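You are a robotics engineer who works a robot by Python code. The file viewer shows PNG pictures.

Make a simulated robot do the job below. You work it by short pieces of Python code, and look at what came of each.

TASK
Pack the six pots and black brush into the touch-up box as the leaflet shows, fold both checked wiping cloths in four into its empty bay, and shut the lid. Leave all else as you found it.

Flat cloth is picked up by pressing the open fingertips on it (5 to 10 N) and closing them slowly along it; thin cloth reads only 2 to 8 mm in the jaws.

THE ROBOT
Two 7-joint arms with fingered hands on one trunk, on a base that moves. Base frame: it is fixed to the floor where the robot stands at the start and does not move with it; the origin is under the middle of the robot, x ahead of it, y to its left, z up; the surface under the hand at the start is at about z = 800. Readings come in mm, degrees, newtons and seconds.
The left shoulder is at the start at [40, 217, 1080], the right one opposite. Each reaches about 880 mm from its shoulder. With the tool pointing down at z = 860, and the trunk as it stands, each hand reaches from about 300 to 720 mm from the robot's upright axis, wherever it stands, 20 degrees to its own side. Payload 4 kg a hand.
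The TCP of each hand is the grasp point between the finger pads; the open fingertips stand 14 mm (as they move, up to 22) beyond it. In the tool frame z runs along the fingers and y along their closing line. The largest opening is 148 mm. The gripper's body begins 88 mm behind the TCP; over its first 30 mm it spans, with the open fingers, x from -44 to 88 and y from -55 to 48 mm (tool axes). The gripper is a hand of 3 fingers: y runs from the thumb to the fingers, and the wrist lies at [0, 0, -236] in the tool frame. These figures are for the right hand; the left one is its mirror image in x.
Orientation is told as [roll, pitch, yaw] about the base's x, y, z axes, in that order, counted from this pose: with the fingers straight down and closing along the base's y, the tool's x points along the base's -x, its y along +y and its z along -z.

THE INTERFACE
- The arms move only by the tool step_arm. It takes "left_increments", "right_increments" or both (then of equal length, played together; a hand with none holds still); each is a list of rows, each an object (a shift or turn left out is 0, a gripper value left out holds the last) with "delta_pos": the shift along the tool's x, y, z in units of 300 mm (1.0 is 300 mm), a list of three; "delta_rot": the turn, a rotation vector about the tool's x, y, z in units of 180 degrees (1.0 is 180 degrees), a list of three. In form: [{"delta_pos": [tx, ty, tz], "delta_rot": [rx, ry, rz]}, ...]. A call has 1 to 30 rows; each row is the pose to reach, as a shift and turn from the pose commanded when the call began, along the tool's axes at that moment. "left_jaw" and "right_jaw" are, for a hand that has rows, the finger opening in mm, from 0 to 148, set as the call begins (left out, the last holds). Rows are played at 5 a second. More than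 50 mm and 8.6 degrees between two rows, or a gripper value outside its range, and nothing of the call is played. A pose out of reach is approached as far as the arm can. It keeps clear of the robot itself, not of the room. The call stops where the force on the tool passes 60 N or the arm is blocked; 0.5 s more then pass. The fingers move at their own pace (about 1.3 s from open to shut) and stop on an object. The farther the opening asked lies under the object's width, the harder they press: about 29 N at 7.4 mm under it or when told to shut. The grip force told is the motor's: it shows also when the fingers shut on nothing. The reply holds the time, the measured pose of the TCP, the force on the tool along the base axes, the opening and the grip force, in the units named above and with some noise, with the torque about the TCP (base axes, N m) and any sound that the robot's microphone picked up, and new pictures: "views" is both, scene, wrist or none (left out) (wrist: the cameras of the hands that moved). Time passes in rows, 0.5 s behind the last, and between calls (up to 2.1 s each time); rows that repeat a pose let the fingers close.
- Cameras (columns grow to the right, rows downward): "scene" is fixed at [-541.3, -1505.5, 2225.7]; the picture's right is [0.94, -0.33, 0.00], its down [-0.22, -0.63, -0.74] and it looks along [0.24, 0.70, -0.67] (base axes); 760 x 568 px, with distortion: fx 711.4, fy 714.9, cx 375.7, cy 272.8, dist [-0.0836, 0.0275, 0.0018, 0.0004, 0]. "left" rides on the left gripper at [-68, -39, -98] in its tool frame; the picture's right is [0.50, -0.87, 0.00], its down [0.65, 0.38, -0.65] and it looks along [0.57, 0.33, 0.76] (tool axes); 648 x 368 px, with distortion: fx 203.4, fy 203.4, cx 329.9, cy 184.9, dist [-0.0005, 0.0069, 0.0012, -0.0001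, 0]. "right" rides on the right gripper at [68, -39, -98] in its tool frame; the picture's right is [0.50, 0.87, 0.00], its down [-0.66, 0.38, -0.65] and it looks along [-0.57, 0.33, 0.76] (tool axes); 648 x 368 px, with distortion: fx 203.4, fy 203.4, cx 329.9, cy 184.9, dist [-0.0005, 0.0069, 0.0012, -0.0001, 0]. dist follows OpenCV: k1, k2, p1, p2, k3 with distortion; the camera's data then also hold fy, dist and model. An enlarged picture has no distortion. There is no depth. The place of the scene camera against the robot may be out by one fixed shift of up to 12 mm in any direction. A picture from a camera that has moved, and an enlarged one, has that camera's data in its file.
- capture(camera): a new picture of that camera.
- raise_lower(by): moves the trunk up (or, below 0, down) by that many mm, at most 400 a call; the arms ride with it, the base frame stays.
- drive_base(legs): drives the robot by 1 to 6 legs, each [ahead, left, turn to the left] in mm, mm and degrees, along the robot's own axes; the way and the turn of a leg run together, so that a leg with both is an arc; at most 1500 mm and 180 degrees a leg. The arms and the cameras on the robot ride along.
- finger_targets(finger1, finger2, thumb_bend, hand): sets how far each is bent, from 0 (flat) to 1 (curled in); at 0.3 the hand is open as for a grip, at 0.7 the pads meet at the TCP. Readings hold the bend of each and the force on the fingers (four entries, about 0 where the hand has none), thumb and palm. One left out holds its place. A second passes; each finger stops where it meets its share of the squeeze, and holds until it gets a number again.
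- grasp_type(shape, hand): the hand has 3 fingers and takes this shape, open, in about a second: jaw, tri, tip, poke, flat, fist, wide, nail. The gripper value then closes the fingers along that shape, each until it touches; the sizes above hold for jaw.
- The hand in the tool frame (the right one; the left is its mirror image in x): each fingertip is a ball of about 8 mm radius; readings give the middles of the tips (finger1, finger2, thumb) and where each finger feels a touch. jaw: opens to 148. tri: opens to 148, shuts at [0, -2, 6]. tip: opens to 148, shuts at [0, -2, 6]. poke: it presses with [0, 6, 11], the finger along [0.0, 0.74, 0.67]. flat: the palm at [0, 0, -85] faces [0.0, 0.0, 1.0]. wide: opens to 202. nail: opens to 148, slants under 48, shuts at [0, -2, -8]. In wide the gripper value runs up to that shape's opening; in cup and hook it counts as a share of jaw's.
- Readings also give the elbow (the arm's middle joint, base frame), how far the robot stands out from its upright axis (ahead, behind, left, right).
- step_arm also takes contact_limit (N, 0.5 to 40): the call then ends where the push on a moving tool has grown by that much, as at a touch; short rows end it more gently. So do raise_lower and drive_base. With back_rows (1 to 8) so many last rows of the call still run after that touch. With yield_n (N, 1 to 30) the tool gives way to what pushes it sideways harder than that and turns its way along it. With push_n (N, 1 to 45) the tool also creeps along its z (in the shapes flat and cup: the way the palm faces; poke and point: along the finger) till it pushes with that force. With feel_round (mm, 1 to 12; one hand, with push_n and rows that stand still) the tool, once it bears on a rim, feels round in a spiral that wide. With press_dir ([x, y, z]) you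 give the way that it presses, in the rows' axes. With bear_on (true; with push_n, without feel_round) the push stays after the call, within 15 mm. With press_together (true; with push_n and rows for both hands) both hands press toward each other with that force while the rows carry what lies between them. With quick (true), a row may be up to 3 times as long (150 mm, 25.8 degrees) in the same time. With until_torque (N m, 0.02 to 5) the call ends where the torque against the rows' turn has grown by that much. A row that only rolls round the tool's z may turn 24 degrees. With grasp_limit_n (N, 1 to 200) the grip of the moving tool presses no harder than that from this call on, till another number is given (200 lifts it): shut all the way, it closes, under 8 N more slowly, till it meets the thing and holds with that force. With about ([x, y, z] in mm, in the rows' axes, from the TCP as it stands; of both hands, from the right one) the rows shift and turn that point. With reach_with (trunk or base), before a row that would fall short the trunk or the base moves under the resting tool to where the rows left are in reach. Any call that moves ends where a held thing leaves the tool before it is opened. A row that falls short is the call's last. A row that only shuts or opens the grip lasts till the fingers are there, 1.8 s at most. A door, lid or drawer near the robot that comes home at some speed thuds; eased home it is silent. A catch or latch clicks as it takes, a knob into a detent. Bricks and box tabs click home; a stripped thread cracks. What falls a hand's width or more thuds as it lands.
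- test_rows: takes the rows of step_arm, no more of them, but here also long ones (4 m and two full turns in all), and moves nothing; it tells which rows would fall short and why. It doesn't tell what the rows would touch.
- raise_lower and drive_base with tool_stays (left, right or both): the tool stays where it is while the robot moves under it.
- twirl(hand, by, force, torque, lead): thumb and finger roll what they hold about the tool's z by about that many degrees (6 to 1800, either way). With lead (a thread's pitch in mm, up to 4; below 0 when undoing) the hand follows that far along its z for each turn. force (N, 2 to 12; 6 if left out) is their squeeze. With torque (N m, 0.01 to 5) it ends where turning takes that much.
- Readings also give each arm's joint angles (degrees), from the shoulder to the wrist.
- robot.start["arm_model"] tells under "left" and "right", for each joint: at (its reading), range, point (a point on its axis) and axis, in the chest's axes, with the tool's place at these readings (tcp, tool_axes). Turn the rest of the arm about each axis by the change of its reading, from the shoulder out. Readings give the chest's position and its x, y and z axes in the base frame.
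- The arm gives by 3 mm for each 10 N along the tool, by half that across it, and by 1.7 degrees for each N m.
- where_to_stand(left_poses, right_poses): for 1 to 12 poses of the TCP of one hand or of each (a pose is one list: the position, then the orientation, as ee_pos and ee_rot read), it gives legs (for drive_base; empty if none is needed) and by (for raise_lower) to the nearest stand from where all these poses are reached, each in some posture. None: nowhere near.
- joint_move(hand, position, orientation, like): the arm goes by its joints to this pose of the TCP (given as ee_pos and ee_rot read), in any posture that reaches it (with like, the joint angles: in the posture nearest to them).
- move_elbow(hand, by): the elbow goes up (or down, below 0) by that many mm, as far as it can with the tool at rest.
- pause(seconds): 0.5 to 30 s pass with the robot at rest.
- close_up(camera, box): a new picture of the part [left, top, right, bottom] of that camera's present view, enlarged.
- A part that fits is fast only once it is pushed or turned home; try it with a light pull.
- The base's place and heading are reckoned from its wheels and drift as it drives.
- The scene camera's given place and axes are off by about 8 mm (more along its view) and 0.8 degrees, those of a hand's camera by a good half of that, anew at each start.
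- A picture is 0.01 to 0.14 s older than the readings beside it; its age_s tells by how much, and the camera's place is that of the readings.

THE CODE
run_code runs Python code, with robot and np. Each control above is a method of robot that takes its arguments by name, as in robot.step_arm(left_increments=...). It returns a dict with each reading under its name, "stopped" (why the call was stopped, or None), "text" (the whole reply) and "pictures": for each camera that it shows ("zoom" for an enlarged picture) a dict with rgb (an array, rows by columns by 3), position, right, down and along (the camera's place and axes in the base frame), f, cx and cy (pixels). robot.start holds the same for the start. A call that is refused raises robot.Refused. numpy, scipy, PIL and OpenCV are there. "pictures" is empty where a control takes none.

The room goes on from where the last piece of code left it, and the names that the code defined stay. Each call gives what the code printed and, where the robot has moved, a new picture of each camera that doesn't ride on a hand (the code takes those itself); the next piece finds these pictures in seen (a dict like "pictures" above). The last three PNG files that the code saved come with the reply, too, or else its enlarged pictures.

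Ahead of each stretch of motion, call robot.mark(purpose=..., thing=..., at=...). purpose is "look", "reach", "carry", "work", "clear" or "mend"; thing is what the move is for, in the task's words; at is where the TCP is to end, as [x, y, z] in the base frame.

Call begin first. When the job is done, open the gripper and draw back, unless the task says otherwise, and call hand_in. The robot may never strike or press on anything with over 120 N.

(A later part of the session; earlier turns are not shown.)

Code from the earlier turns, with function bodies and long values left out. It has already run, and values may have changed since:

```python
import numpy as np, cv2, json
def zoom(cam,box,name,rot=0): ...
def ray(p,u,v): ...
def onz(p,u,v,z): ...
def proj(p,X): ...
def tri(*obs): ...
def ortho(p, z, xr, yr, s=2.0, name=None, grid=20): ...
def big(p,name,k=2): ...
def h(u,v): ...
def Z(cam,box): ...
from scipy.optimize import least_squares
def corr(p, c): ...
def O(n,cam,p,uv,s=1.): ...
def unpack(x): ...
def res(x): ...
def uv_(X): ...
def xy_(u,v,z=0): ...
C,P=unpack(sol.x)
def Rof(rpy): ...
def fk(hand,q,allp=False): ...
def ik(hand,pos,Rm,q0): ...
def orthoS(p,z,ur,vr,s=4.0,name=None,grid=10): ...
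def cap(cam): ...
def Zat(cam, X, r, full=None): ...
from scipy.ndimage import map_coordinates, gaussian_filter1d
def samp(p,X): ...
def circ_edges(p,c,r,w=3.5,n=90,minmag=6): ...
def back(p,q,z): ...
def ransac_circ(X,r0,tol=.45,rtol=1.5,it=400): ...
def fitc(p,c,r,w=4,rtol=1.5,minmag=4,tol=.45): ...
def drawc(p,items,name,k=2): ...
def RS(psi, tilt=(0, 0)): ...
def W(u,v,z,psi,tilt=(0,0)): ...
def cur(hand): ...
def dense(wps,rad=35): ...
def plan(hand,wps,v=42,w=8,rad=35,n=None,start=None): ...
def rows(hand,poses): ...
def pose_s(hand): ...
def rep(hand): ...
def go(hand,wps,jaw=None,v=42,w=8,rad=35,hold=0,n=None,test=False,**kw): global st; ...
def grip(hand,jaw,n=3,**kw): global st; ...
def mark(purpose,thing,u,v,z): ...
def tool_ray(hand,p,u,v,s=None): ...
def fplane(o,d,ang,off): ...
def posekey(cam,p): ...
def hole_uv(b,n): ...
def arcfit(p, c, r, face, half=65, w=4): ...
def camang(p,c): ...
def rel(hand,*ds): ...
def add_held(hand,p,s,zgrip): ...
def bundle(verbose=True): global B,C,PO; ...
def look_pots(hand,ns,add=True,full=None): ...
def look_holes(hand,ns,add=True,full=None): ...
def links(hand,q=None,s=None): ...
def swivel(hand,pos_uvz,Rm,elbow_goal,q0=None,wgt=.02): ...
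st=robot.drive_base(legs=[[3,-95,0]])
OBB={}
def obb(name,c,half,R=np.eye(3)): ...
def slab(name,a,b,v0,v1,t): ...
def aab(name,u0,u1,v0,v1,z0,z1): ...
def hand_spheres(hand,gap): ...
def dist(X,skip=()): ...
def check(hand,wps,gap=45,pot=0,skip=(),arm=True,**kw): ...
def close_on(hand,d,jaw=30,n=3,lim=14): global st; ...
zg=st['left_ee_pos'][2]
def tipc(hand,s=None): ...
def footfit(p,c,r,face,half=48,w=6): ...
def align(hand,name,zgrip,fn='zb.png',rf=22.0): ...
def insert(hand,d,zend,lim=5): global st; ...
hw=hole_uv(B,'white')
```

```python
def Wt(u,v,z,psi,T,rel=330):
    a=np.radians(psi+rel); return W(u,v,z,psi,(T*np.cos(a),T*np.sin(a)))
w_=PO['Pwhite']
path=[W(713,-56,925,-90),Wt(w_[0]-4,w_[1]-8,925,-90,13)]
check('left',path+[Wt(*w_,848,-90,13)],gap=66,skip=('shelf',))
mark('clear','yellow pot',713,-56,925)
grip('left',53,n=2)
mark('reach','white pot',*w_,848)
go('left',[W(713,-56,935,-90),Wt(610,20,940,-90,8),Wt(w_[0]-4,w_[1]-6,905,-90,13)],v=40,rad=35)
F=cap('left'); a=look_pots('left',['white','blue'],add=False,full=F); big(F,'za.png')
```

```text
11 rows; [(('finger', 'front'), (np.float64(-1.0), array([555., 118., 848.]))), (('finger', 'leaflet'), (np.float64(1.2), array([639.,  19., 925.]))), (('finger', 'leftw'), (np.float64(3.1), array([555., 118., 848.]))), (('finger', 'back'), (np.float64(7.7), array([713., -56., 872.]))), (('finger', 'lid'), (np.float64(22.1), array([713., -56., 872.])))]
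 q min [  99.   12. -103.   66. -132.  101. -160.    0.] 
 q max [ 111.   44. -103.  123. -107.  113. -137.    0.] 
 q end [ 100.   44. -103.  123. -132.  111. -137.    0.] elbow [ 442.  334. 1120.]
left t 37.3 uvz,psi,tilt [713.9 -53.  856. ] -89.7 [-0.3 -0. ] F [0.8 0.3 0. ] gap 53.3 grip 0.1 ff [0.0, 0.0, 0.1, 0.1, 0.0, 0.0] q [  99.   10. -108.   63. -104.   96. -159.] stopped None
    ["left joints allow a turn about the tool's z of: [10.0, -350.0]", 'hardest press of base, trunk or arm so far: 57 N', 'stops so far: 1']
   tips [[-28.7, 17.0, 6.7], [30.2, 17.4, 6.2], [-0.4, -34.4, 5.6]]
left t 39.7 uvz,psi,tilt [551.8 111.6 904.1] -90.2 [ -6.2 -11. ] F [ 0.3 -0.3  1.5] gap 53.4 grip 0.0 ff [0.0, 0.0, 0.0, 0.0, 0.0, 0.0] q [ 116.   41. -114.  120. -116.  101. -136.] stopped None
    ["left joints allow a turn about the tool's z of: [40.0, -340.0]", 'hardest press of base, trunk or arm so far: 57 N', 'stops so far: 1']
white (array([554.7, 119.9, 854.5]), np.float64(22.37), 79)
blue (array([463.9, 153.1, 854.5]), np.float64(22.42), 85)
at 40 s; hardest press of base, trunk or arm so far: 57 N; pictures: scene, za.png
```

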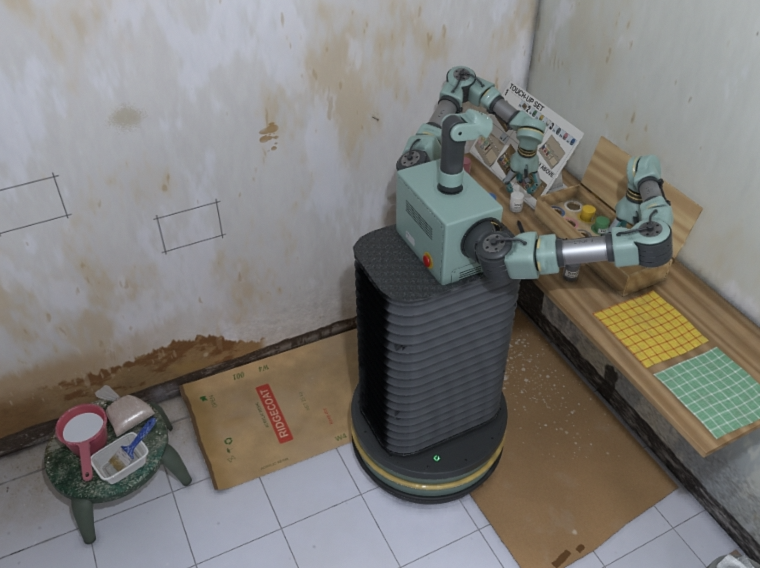

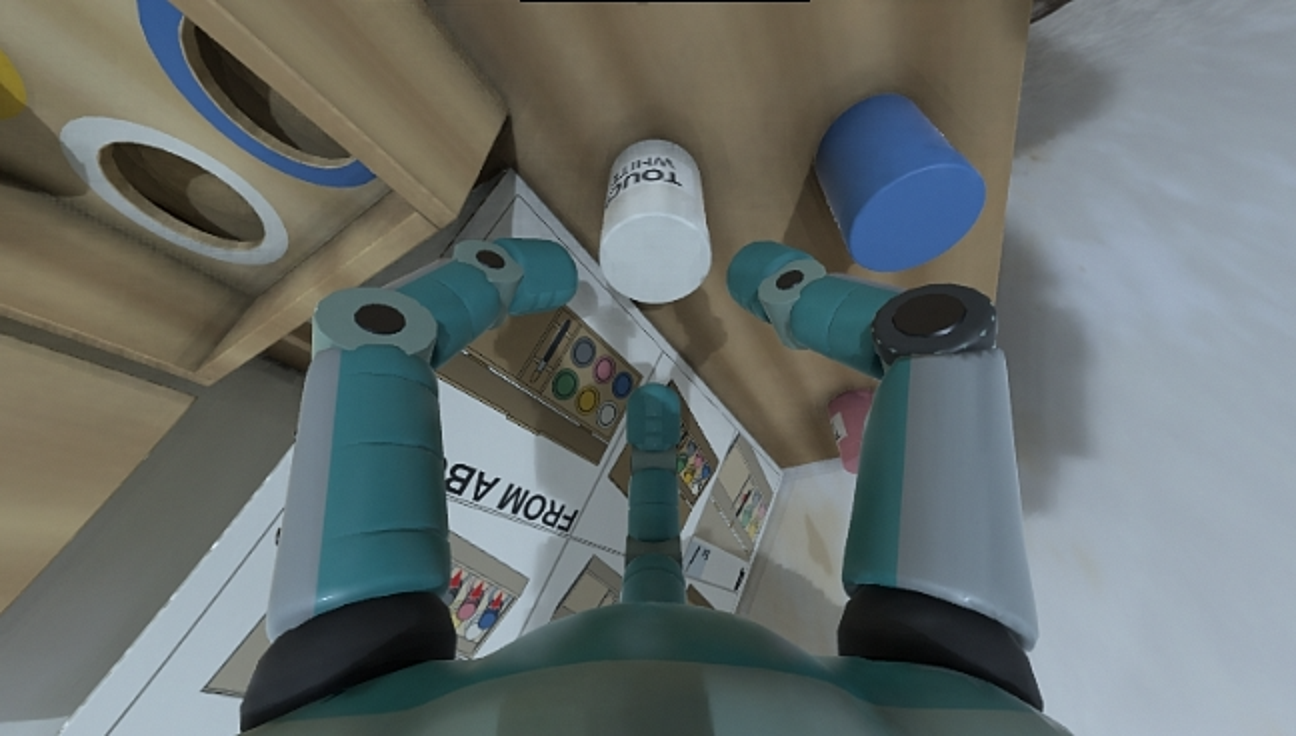

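```python
w_=np.array([554.7,119.6])
path=[Wt(w_[0],w_[1]-2,885,-64,13),Wt(*w_,848,-62,13)]
check('left',path,gap=66,skip=('shelf',),v=25)
go('left',path,jaw=66,v=25,rad=12,hold=1)
F=cap('left'); a=look_pots('left',['white'],add=False,full=F); big(F,'za.png')
d=a['white'][:2]-pose_s('left')[0][:2]; print(d)
```

```text
7 rows; [(('finger', 'leftw'), (np.float64(9.0), array([555., 120., 848.]))), (('finger', 'leaflet'), (np.float64(14.2), array([555., 120., 848.]))), (('finger', 'front'), (np.float64(15.1), array([554., 115., 892.])))]
 q min [ 100.   42. -103.  117. -128.  113. -137.    0.] 
 q max [ 108.   43. -103.  122. -124.  116. -115.    0.] 
 q end [ 100.   42. -103.  117. -128.  114. -115.    0.] elbow [ 450.  323. 1119.]
left t 42.1 uvz,psi,tilt [555.8 119.  847.6] -62.0 [ -0.6 -13. ] F [-0.6  0.3 -0.6] gap 66.4 grip 0.1 ff [0.1, 0.0, 0.1, 0.0, 0.0, 0.0] q [ 107.   39. -114.  115. -120.  102. -111.] stopped None
    ["left joints allow a turn about the tool's z of: [70.0, -310.0]", 'hardest press of base, trunk or arm so far: 57 N', 'stops so far: 1']
white (array([554.7, 119.3, 854.5]), np.float64(22.69), 82)
[-1.14  0.27]
at 42 s; hardest press of base, trunk or arm so far: 57 N; pictures: scene, za.png
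```

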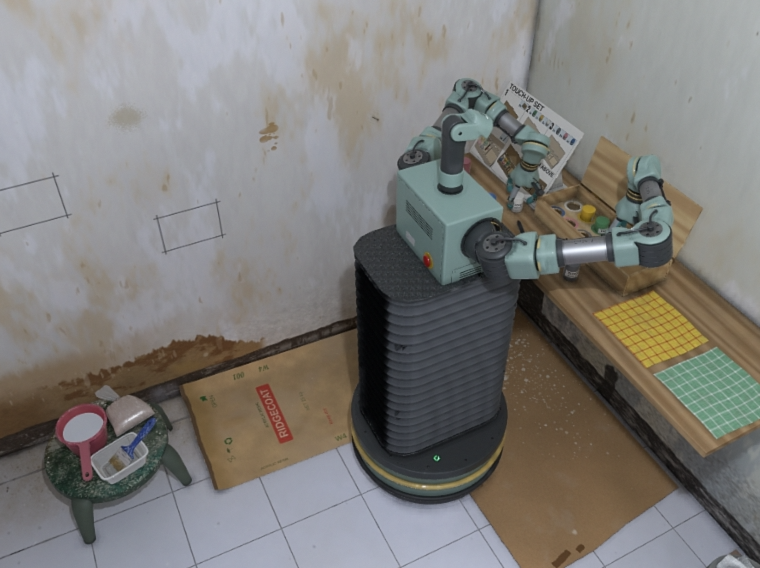

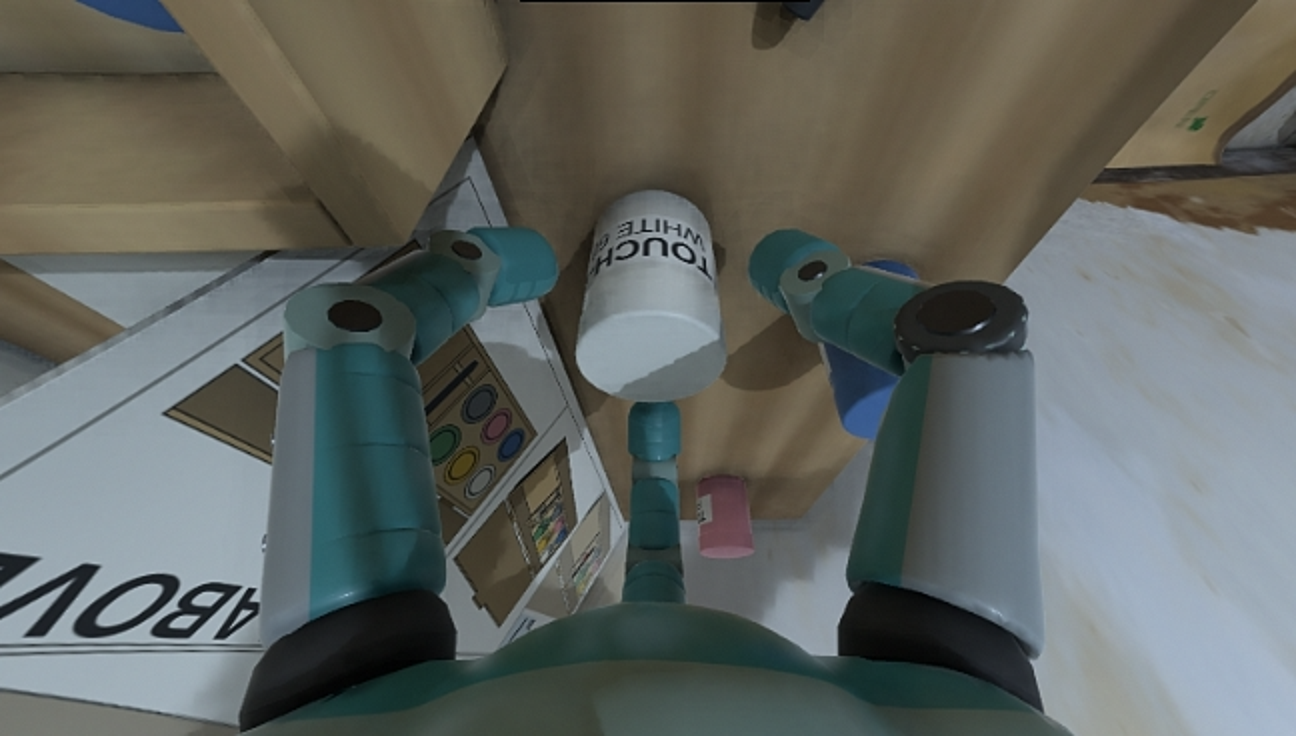

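```python
close_on('left',(-1,-2,0.5))
zg=st['left_ee_pos'][2]; F=cap('left'); big(F,'za.png'); a=look_pots('left',['white'],add=False,full=F)
hw=hole_uv(B,'white')+[-2,-1]
path=[Wt(552,114,945,-64,13),Wt(630,10,952,-90,13),Wt(hw[0],hw[1]-4,948,-105,13),Wt(*hw,884,-105,13)]
check('left',path,gap=42,pot=48,skip=('shelf',),rad=35)
go('left',path,test=True,rad=35)
big(F,'za.png')
```

```text
left t 43.3 uvz,psi,tilt [554.8 117.5 848.6] -62.0 [ -0.6 -13. ] F [ 0.2 -0.1 -0.8] gap 43.0 grip 13.8 ff [10.6, 11.2, 0.0, 0.0, 10.1, 0.1] q [ 107.   39. -114.  115. -120.  103. -111.] stopped None
    ["left joints allow a turn about the tool's z of: [70.0, -310.0]", 'hardest press of base, trunk or arm so far: 57 N', 'stops so far: 1']
   tips [[-24.8, 13.0, 4.9], [23.2, 13.7, 5.6], [0.6, -27.3, 5.0]]
white (array([554. , 121.3, 854.5]), np.float64(23.28), 71)
11 rows; [(('finger', 'leftw'), (np.float64(11.0), array([714.,  14., 884.]))), (('finger', 'leaflet'), (np.float64(14.4), array([691.,  10., 948.]))), (('pot', 'leftw'), (np.float64(16.3), array([714.,  14., 884.]))), (('finger', 'front'), (np.float64(16.4), array([554., 117., 865.]))), (('finger', 'lid'), (np.float64(21.6), array([714.,  14., 884.]))), (('pot', 'back'), (np.float64(21.8), array([714.,  13., 897.]))), (('pot', 'front'), (np.float64(24.0), array([596.,  55., 949.]))), (('finger', 'back'), (np.float64(24.9), array([714.,  14., 884.]))), (('palm', 'leaflet'), (np.float64(25.7), array([714.,  14., 884.]))), (('pot', 'leaflet'), (np.float64(29.2), array([554., 117., 865.])))]
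 q min [ 102.   19. -107.   80. -127.  104. -170.    0.] 
 q max [ 113.   42. -103.  118. -115.  119. -116.    0.] 
 q end [ 102.   20. -103.   81. -123.  104. -167.    0.] elbow [ 510.  198. 1141.]
11 every row is in reach
left fingertips at the last pose, as now bent (base frame): [[716.0, 80.0, 876.0], [722.0, 128.0, 885.0], [680.0, 110.0, 876.0]]
at 43 s; hardest press of base, trunk or arm so far: 57 N; pictures: scene, za.png
```

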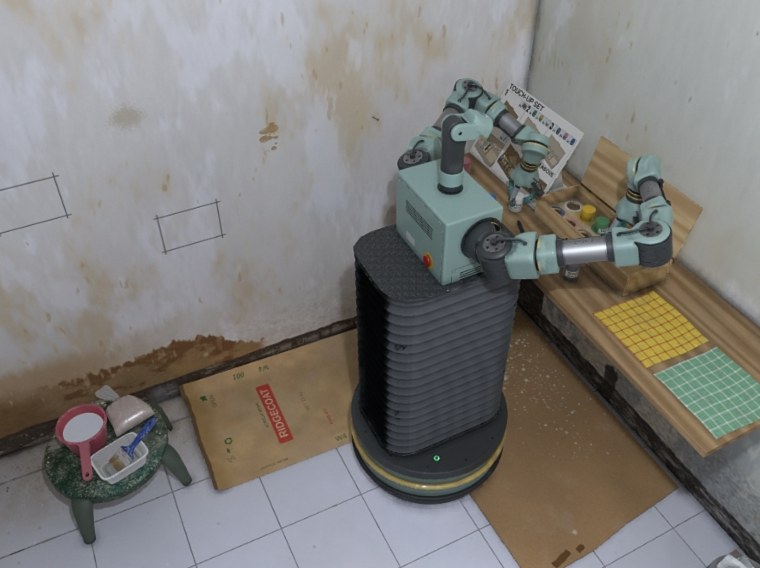

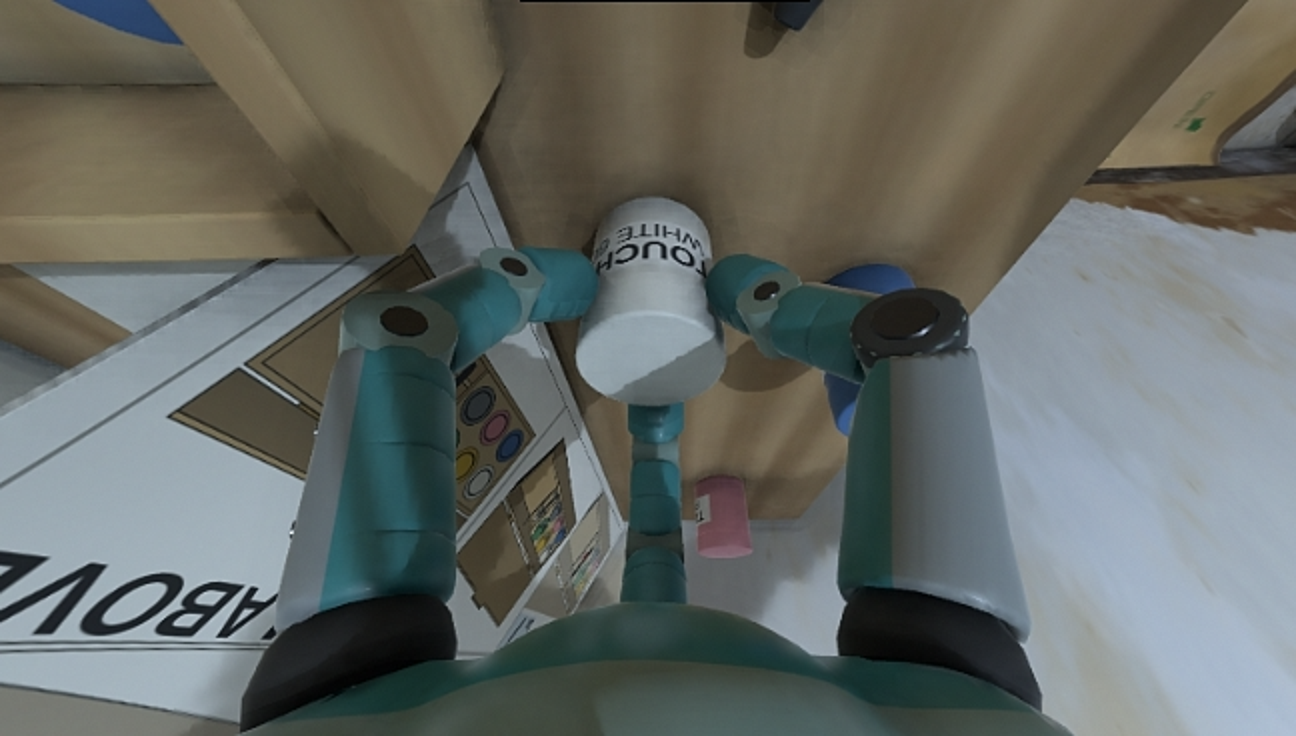

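```python
mark('carry','white pot',*hw,862)
go('left',path,rad=35,v=38,hold=1)
F=cap('left'); d,p=align('left','white',zg); big(F,'za.png')
```

```text
left t 46.4 uvz,psi,tilt [712.5  10.6 883.5] -104.7 [-9.  -9.1] F [-0.8 -0.5 -1.2] gap 42.9 grip 14.2 ff [10.5, 11.0, 0.0, 0.1, 9.8, 0.0] q [ 106.   18. -113.   78. -112.   95. -165.] stopped None
    ["left joints allow a turn about the tool's z of: [10.0, -360.0]", 'hardest press of base, trunk or arm so far: 57 N', 'stops so far: 1']
tcp [712.5   10.62 883.5 ] axis [712.28  10.67 883.47] top [717.4   15.57 888.9 ] 0.09 foot [714.77  12.99 834.9 ] 0.01 49 ring [716.21  14.51 827.27] 0.08 90
ring-foot [ 1.44  1.52 -7.63] ring-top [ -1.19  -1.06 -61.63]
at 46 s; hardest press of base, trunk or arm so far: 57 N; pictures: scene, zb.png, za.png
```

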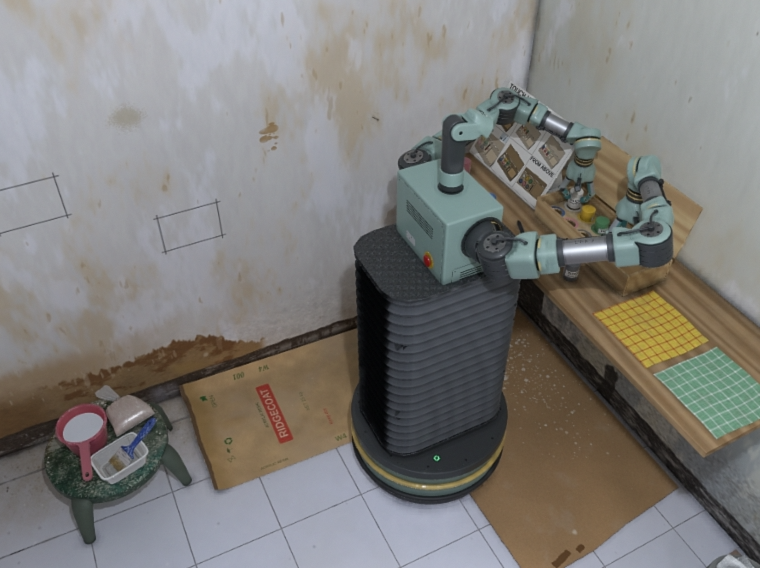

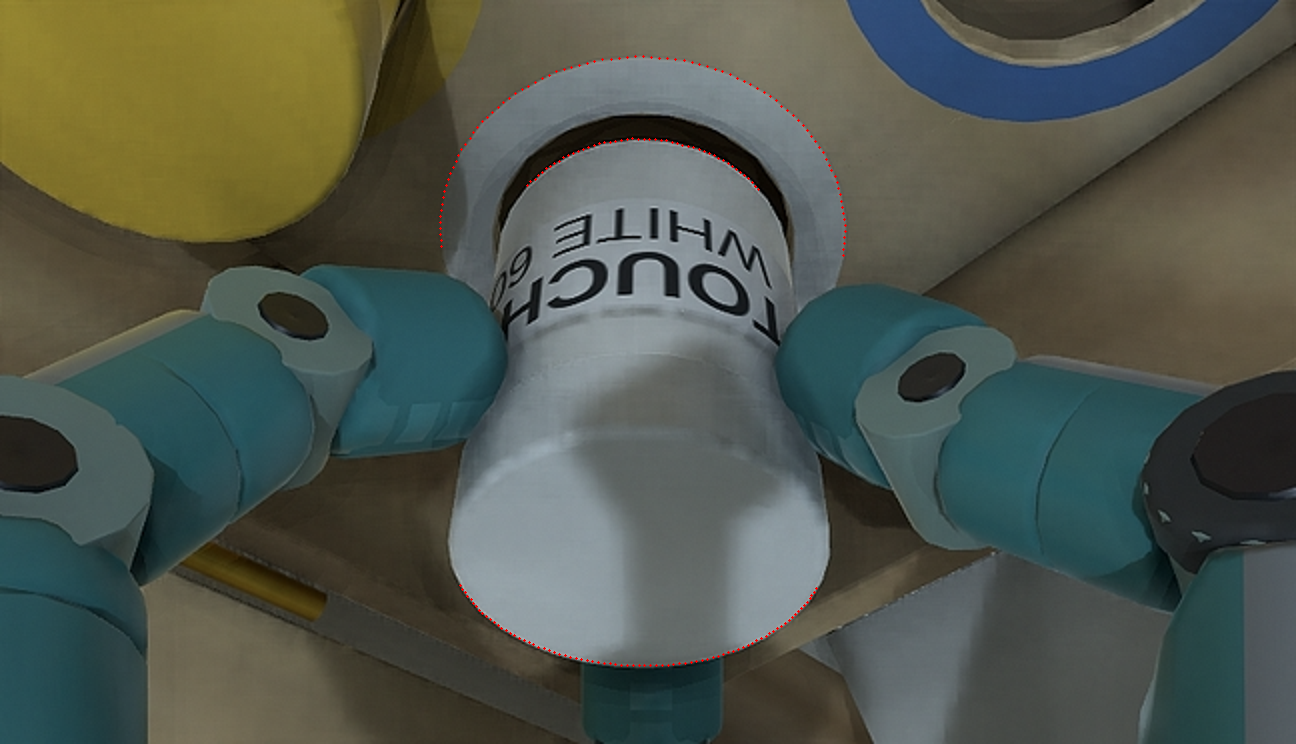

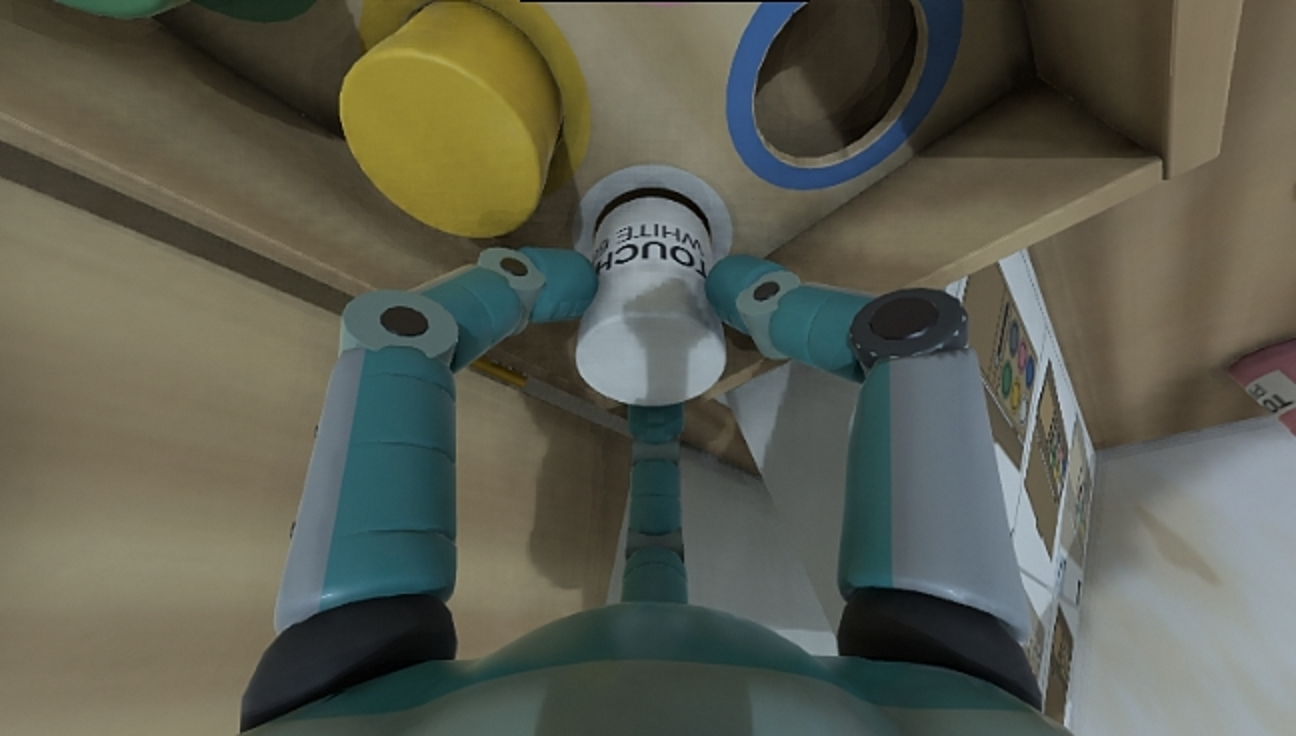

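```python
insert('left',(1.3,1.4),860,lim=3.5)
F=cap('left'); big(F,'za.png')
s_=zoom('scene',[545,170,615,225],'zb.png')
```

```text
left t 48.7 uvz,psi,tilt [714.5  14.9 862.8] -104.5 [-9.  -8.9] F [0.4 0.  0.2] gap 42.9 grip 13.6 ff [14.1, 12.0, 0.1, 0.0, 9.6, 0.0] q [ 104.   18. -113.   78. -113.   93. -164.] stopped stopped in row 8 (left hand): the force on the tool changed by as much as was asked; the commanded pose now lies on the row's line, as far along as the tool got
    ["left joints allow a turn about the tool's z of: [10.0, -360.0]", 'hardest press of base, trunk or arm so far: 57 N', 'stops so far: 1', "stopped in row 8 (left hand): the force on the tool changed by as much as was asked; the commanded pose now lies on the row's line, as far along as the tool got"]
at 49 s; hardest press of base, trunk or arm so far: 57 N; pictures: scene, za.png, zb.png
```

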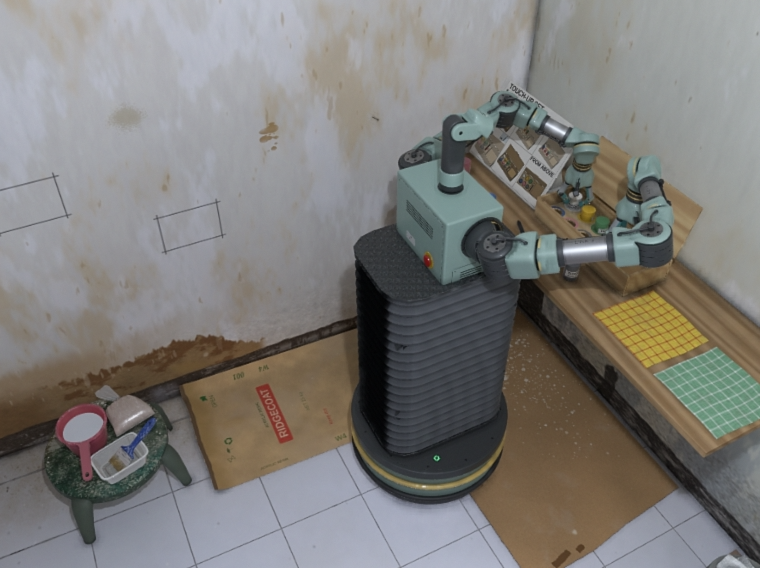

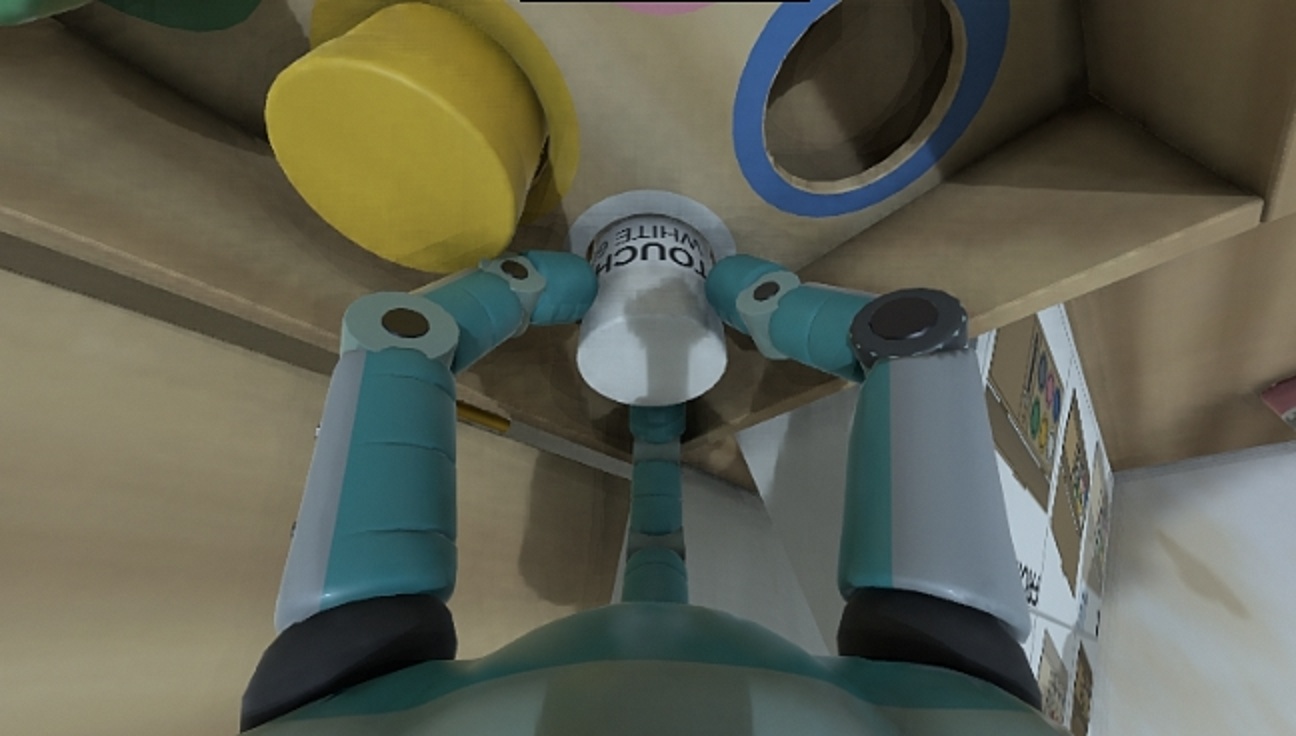

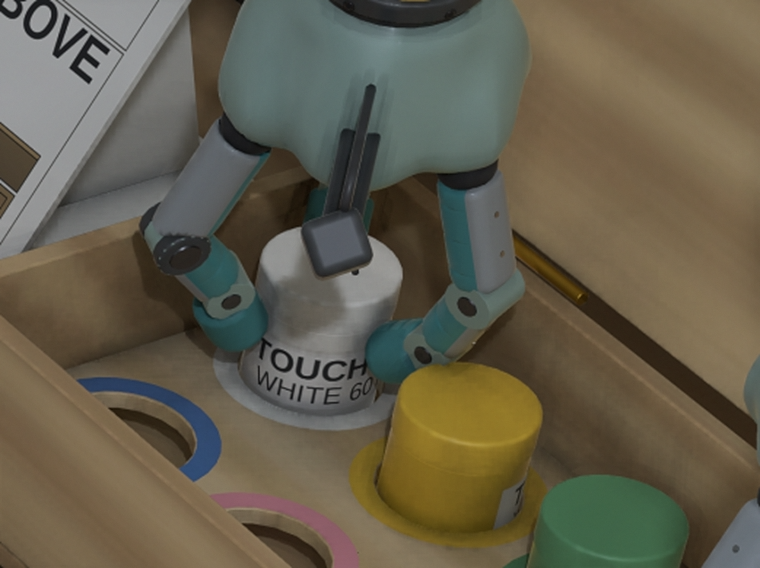

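```python
CYL={}
def dist(X,skip=()):
    best=(1e9,None)
    for n,(c,hf,R) in OBB.items():
        if n in skip: continue
        d=np.linalg.norm(np.maximum(np.abs(R.T@(X-c))-hf,0))
        if d<best[0]: best=(d,n)
    for n,(c,zt) in CYL.items():
        if n in skip: continue
        d=np.hypot(max(np.linalg.norm(X[:2]-c)-22.4,0),max(X[2]-zt,0))
        if d<best[0]: best=(d,n)
    return best
for n in ['green','yellow','white']: CYL[n]=(hole_uv(B,n),860.5)
for n in ['grey','pink','blue']: CYL[n]=(PO['P'+n],854.5)
mark('clear','white pot',712,12,930)
p,R=cur('left')
st=robot.step_arm(left_increments=rows('left',[(p+[0,0,2],R),(p+[0,0,3],R)]),left_jaw=50); rep('left'); print(st['left_fingertips'])
big(cap('left'),'za.png')
pk=PO['Ppink']
path=[Wt(712,12,945,-104,13),Wt(560,40,960,-60,6),W(500,250,955,-10),W(*pk,915,10)]
check('left',path,gap=50,skip=('shelf','white'),rad=45)
go('left',path,test=True,rad=45)
```

```text
left t 49.7 uvz,psi,tilt [714.3  14.1 866.5] -104.7 [-9.  -8.8] F [-1.   0.9  0.7] gap 48.2 grip 0.1 ff [0.8, 0.0, 0.0, 0.0, 0.0, 0.0] q [ 104.   18. -113.   78. -113.   93. -164.] stopped None
    ["left joints allow a turn about the tool's z of: [10.0, -360.0]", 'hardest press of base, trunk or arm so far: 57 N', 'stops so far: 1']
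[[-25.7, 15.6, 5.3], [28.0, 15.2, 5.7], [0.0, -31.0, 5.7]]
19 rows; [(('finger', 'leaflet'), (np.float64(0.2), array([673.,  19., 949.]))), (('finger', 'leftw'), (np.float64(8.3), array([714.,  14., 883.]))), (('finger', 'yellow'), (np.float64(12.9), array([714.,  14., 883.]))), (('finger', 'lid'), (np.float64(20.4), array([714.,  14., 883.]))), (('palm', 'leaflet'), (np.float64(25.3), array([714.,  14., 883.]))), (('forearm', 'sidewall'), (np.float64(26.2), array([506., 380., 915.])))]
 q min [ 101.   20. -103.   81. -127.  104. -169.    0.] 
 q max [ 118.   82. -103.  120. -107.  123.  -94.    0.] 
 q end [ 113.   82. -103.  104. -127.  123. -100.    0.] elbow [ 242.  458. 1105.]
19 every row is in reach
left fingertips at the last pose, as now bent (base frame): [[474.0, 466.0, 911.0], [423.0, 449.0, 911.0], [463.0, 414.0, 911.0]]
at 50 s; hardest press of base, trunk or arm so far: 57 N; pictures: scene, za.png
```

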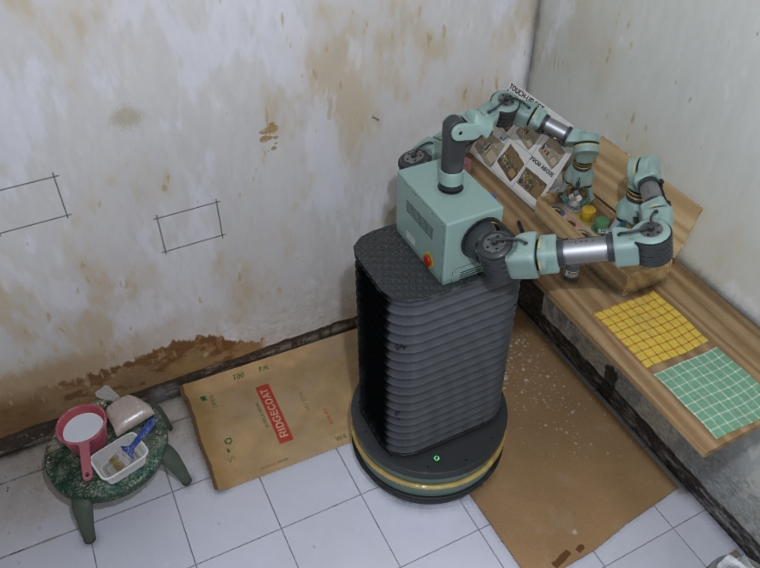

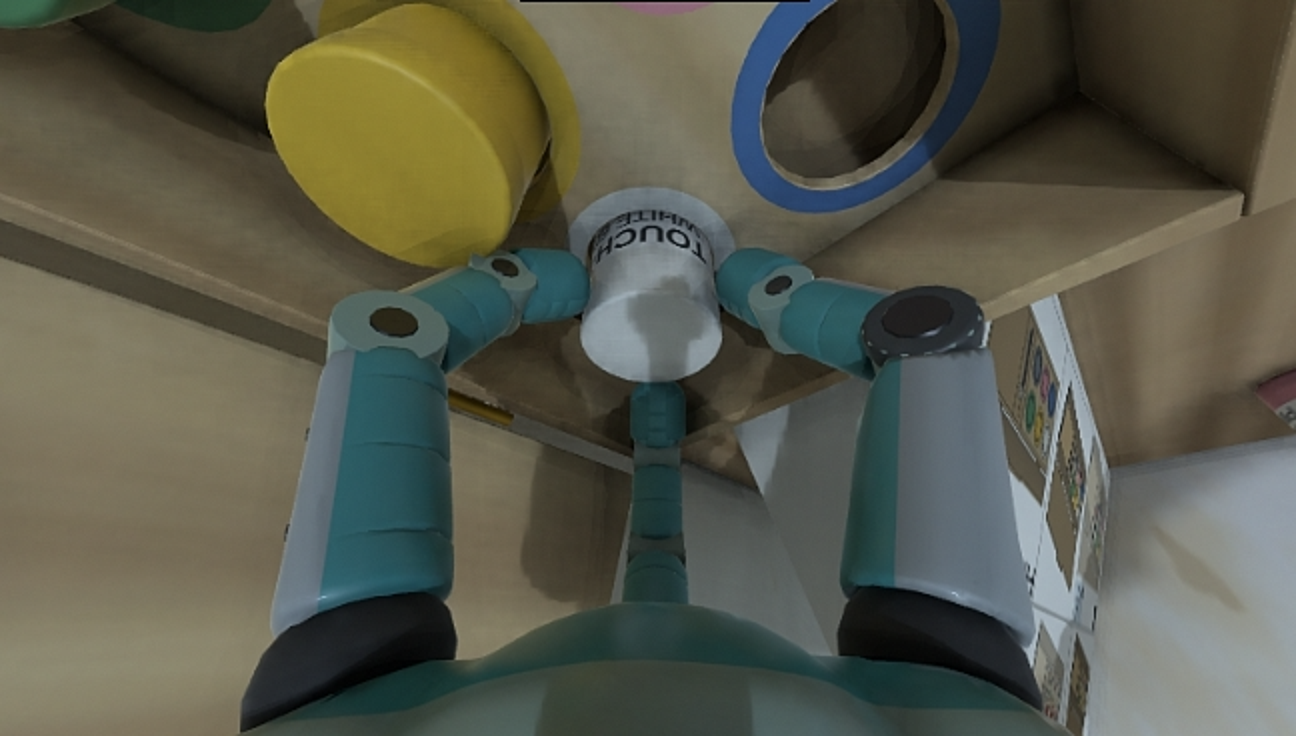

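```python
def go2(wl,wr,jl=None,jr=None,v=42,w=8,rad=35,hold=0,test=False,n=None,**kw):
    global st
    n=n or max(len(plan('left',wl,v,w,rad)),len(plan('right',wr,v,w,rad)))
    pl=plan('left',wl,v,w,rad,n); pr=plan('right',wr,v,w,rad,n); pl+=[pl[-1]]*hold; pr+=[pr[-1]]*hold
    a=dict(left_increments=rows('left',pl),right_increments=rows('right',pr))
    if test: print(n,robot.test_rows(**a)['text']); return
    if jl is not None: a['left_jaw']=float(jl)
    if jr is not None: a['right_jaw']=float(jr)
    st=robot.step_arm(**a,**kw); rep('left'); rep('right')
def rep(hand):
    f=np.array(st[hand+'_contact_force'])
    print(hand,'t',st['clock'],'uvz,psi,tilt',*pose_s(hand),'F',uv_(f).round(1),'gap',st[hand+'_finger_gap'],'grip',st[hand+'_grasp_force'],'ff',st[hand+'_finger forces'],'q',np.round(st[hand+'_joint angles']),'elbow',uv_(st[hand+'_elbow']).round(),'stopped',st['stopped'])
    extra=[l for l in st['text'].split('\n') if not l.startswith(('left_','right_','clock','trunk travel','robot x','stands out','chest','at ','left joints allow','right joints allow','stops so far','stopped in row')) and l!='hardest press of base, trunk or arm so far: 57 N']
    if extra: print('   ',extra)
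pk=PO['Ppink']+[0,.5]; gy=PO['Pgrey']+[1,1.5]
pl=[Wt(711,8,925,-104,13),Wt(690,-15,945,-100,12),Wt(560,0,955,-65,6),W(500,250,950,0),W(*pk,910,30)]
pr=[W(*gy,945,80),W(*gy,910,90)]
check('left',pl,gap=50,skip=('shelf','white'),rad=45); check('right',pr,gap=68,skip=('shelf',),rad=45)
go2(pl,pr,test=True,rad=45)
```

```text
21 rows; [(('finger', 'leftw'), (np.float64(9.4), array([713.,  12., 883.]))), (('finger', 'yellow'), (np.float64(12.1), array([713.,  12., 883.]))), (('finger', 'lid'), (np.float64(20.8), array([713.,  12., 883.]))), (('forearm', 'sidewall'), (np.float64(26.0), array([506., 380., 910.]))), (('palm', 'leaflet'), (np.float64(26.7), array([713.,  12., 883.])))]
 q min [ 101.   18. -103.   81. -126.  104. -168.    0.] 
 q max [ 118.   82. -103.  121. -106.  122.  -79.    0.] 
 q end [ 112.   82. -103.  104. -126.  121.  -79.    0.] elbow [ 241.  458. 1104.]
10 rows; []
 q min [ 111.   34. -103.  105. -105.   96.   58.    0.] 
 q max [ 116.   42. -103.  124. -101.  109.   87.    0.] 
 q end [ 111.   34. -103.  124. -105.   96.   58.    0.] elbow [ 462. -515. 1187.]
21 every row is in reach
left fingertips at the last pose, as now bent (base frame): [[465.0, 472.0, 906.0], [423.0, 439.0, 906.0], [473.0, 419.0, 906.0]]
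right fingertips at the last pose, as now bent (base frame): [[521.0, -206.0, 904.0], [514.0, -148.0, 904.0], [568.0, -170.0, 905.0]]
at 50 s; hardest press of base, trunk or arm so far: 57 N; pictures: scene
```

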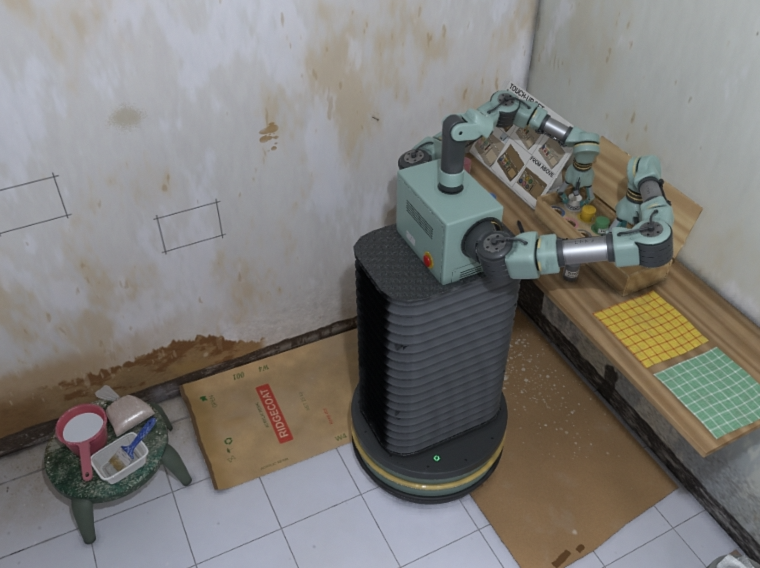

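```python
mark('reach','grey pot and pink pot',*gy,852)
go2(pl,pr,jr=68,rad=45)
FL=cap('left'); FR=cap('right')
aL=look_pots('left',['pink'],add=False,full=FL); aR=look_pots('right',['grey'],add=False,full=FR)
look_holes('right',['grey','pink','blue'],add=False,full=FR)
big(FL,'za.png'); big(FR,'zb.png')
```

```text
left t 55.2 uvz,psi,tilt [506.8 382.3 912.1] 29.7 [-0.1 -0.3] F [-0.1  0.6 -0.8] gap 48.8 grip 0.1 ff [0.1, 0.1, 0.0, 0.0, 0.0, 0.0] q [ 116.   79. -109.  102. -124.  118.  -78.] elbow [ 253.  454. 1114.] stopped None
right t 55.2 uvz,psi,tilt [ 506.4 -240.5  910.5] 89.7 [0.1 0.3] F [ 0.4  0.9 -0.9] gap 66.5 grip 0.1 ff [0.0, 0.1, 0.0, 0.0, 0.0, 0.1] q [ 106.   35.  -98.  122. -110.  102.   54.] elbow [ 468. -512. 1161.] stopped None
pink (array([506.2, 378.7, 854.5]), np.float64(22.39), 71)
grey (array([ 507. , -242.6,  854.5]), np.float64(22.37), 73)
H grey (array([ 641.4, -125.7,  827.3]), np.float64(31.09), 44)
H pink (array([644.2, -61. , 827.3]), np.float64(32.13), 12)
H blue None
at 55 s; hardest press of base, trunk or arm so far: 57 N; pictures: scene, za.png, zb.png
```

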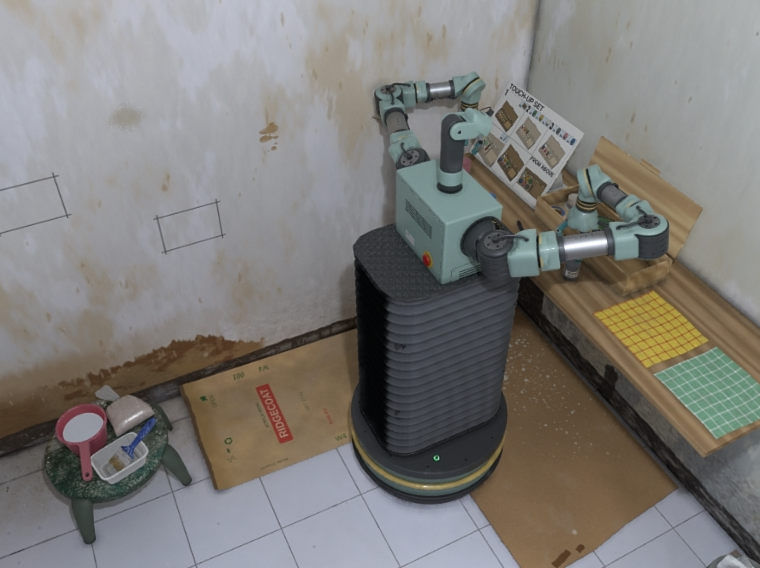

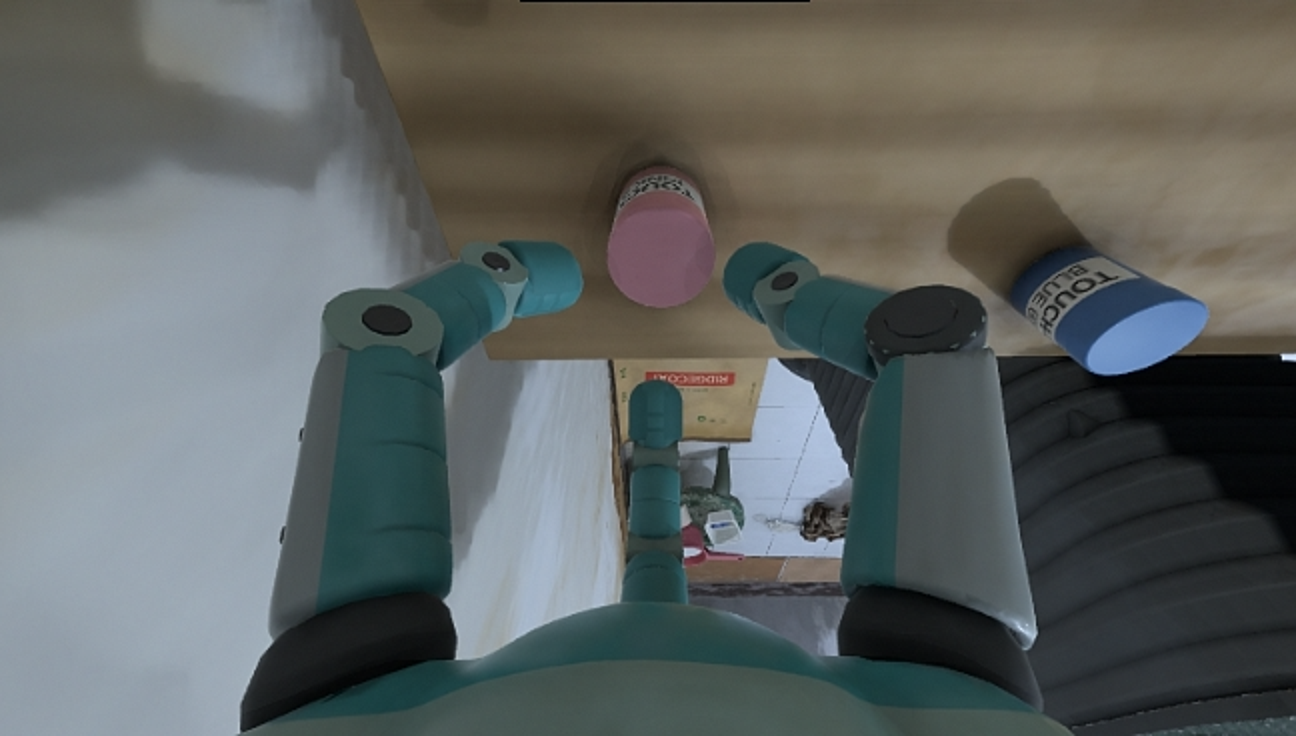

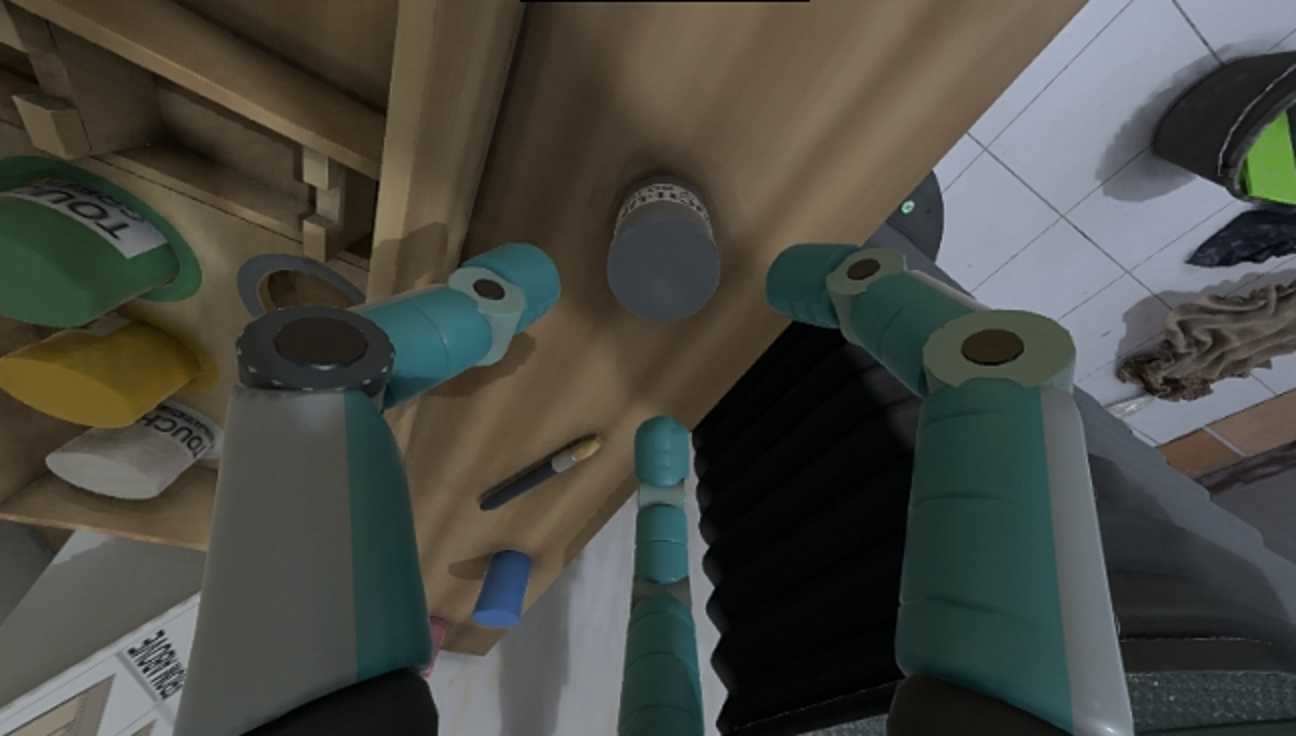

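```python
V7={'R':FR,'cradle':Z('right',[0,0,200,140]),'brush':Z('right',[225,205,315,265]),'st':st}
go2([W(506.6,379.2,851.5,30)],[W(507.2,-242.4,851.5,90)],jl=68,v=25,hold=1)
aL=look_pots('left',['pink'],add=False); aR=look_pots('right',['grey'],add=False)
dL=aL['pink'][:2]+[1.5,0]-pose_s('left')[0][:2]; dR=aR['grey'][:2]-pose_s('right')[0][:2]; print(dL,dR)
if max(np.abs(dL).max(),np.abs(dR).max())<5:
    pL,RL=cur('left'); pR,RR=cur('right')
    st=robot.step_arm(left_increments=rows('left',[(pL+xy_(*dL*.7),RL)]*3),right_increments=rows('right',[(pR+xy_(*dR*.7),RR)]*3),left_jaw=30,right_jaw=30,grasp_limit_n=14); rep('left'); rep('right')
    zgL=st['left_ee_pos'][2]; zgR=st['right_ee_pos'][2]
    hg=hole_uv(B,'grey')+[.6,.5]
    path=[W(508,-241,950,90),W(*hg,950,90),W(*hg,887,90)]
    check('right',path+[W(*hg,857,90)],gap=50,pot=0,skip=('shelf','grey'),rad=40)
big(cap('right'),'za.png')
```

```text
left t 56.6 uvz,psi,tilt [507.2 377.2 850.8] 30.3 [-0.   0.2] F [-1.   0.   0.3] gap 66.7 grip 0.1 ff [0.0, 0.2, 0.0, 0.0, 0.0, 0.0] q [ 107.   80. -110.  103. -121.  105.  -71.] elbow [ 250.  455. 1097.] stopped None
right t 56.6 uvz,psi,tilt [ 507.4 -243.1  851.6] 90.3 [-0.3 -0.1] F [-0.1 -0.5  0.1] gap 66.5 grip 0.1 ff [0.0, 0.0, 0.1, 0.0, 0.1, 0.0] q [  99.   35. -101.  123. -116.   97.   57.] elbow [ 476. -517. 1122.] stopped None
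pink (array([506.2, 378.7, 854.5]), np.float64(22.72), 71)
grey (array([ 508.9, -242.4,  854.5]), np.float64(22.35), 72)
[0.47 1.54] [1.5  0.74]
left t 57.7 uvz,psi,tilt [507. 380. 850.] 30.3 [-0.1  0.2] F [ 0.6 -0.5 -0.4] gap 41.5 grip 13.7 ff [11.3, 12.2, 0.0, 0.0, 12.0, 0.0] q [ 107.   80. -110.  103. -121.  105.  -71.] elbow [ 250.  455. 1098.] stopped None
right t 57.7 uvz,psi,tilt [ 509.6 -242.1  851.4] 90.3 [-0.3 -0. ] F [ 0.   0.2 -0.2] gap 39.0 grip 13.5 ff [11.6, 11.7, 0.1, 0.0, 10.9, 0.0] q [  99.   35. -101.  123. -116.   97.   57.] elbow [ 475. -517. 1125.] stopped None
10 rows; [(('finger', 'green'), (np.float64(4.1), array([ 642., -126.,  857.]))), (('finger', 'front'), (np.float64(6.8), array([ 642., -126.,  857.])))]
 q min [ 100.   11. -103.   83. -112.   95.   37.    0.] 
 q max [ 115.   35. -103.  125.  -99.  101.   60.    0.] 
 q end [ 100.   12. -103.   84. -108.   96.   42.    0.] elbow [ 523. -375. 1135.]
at 58 s; hardest press of base, trunk or arm so far: 57 N; pictures: scene, za.png
```

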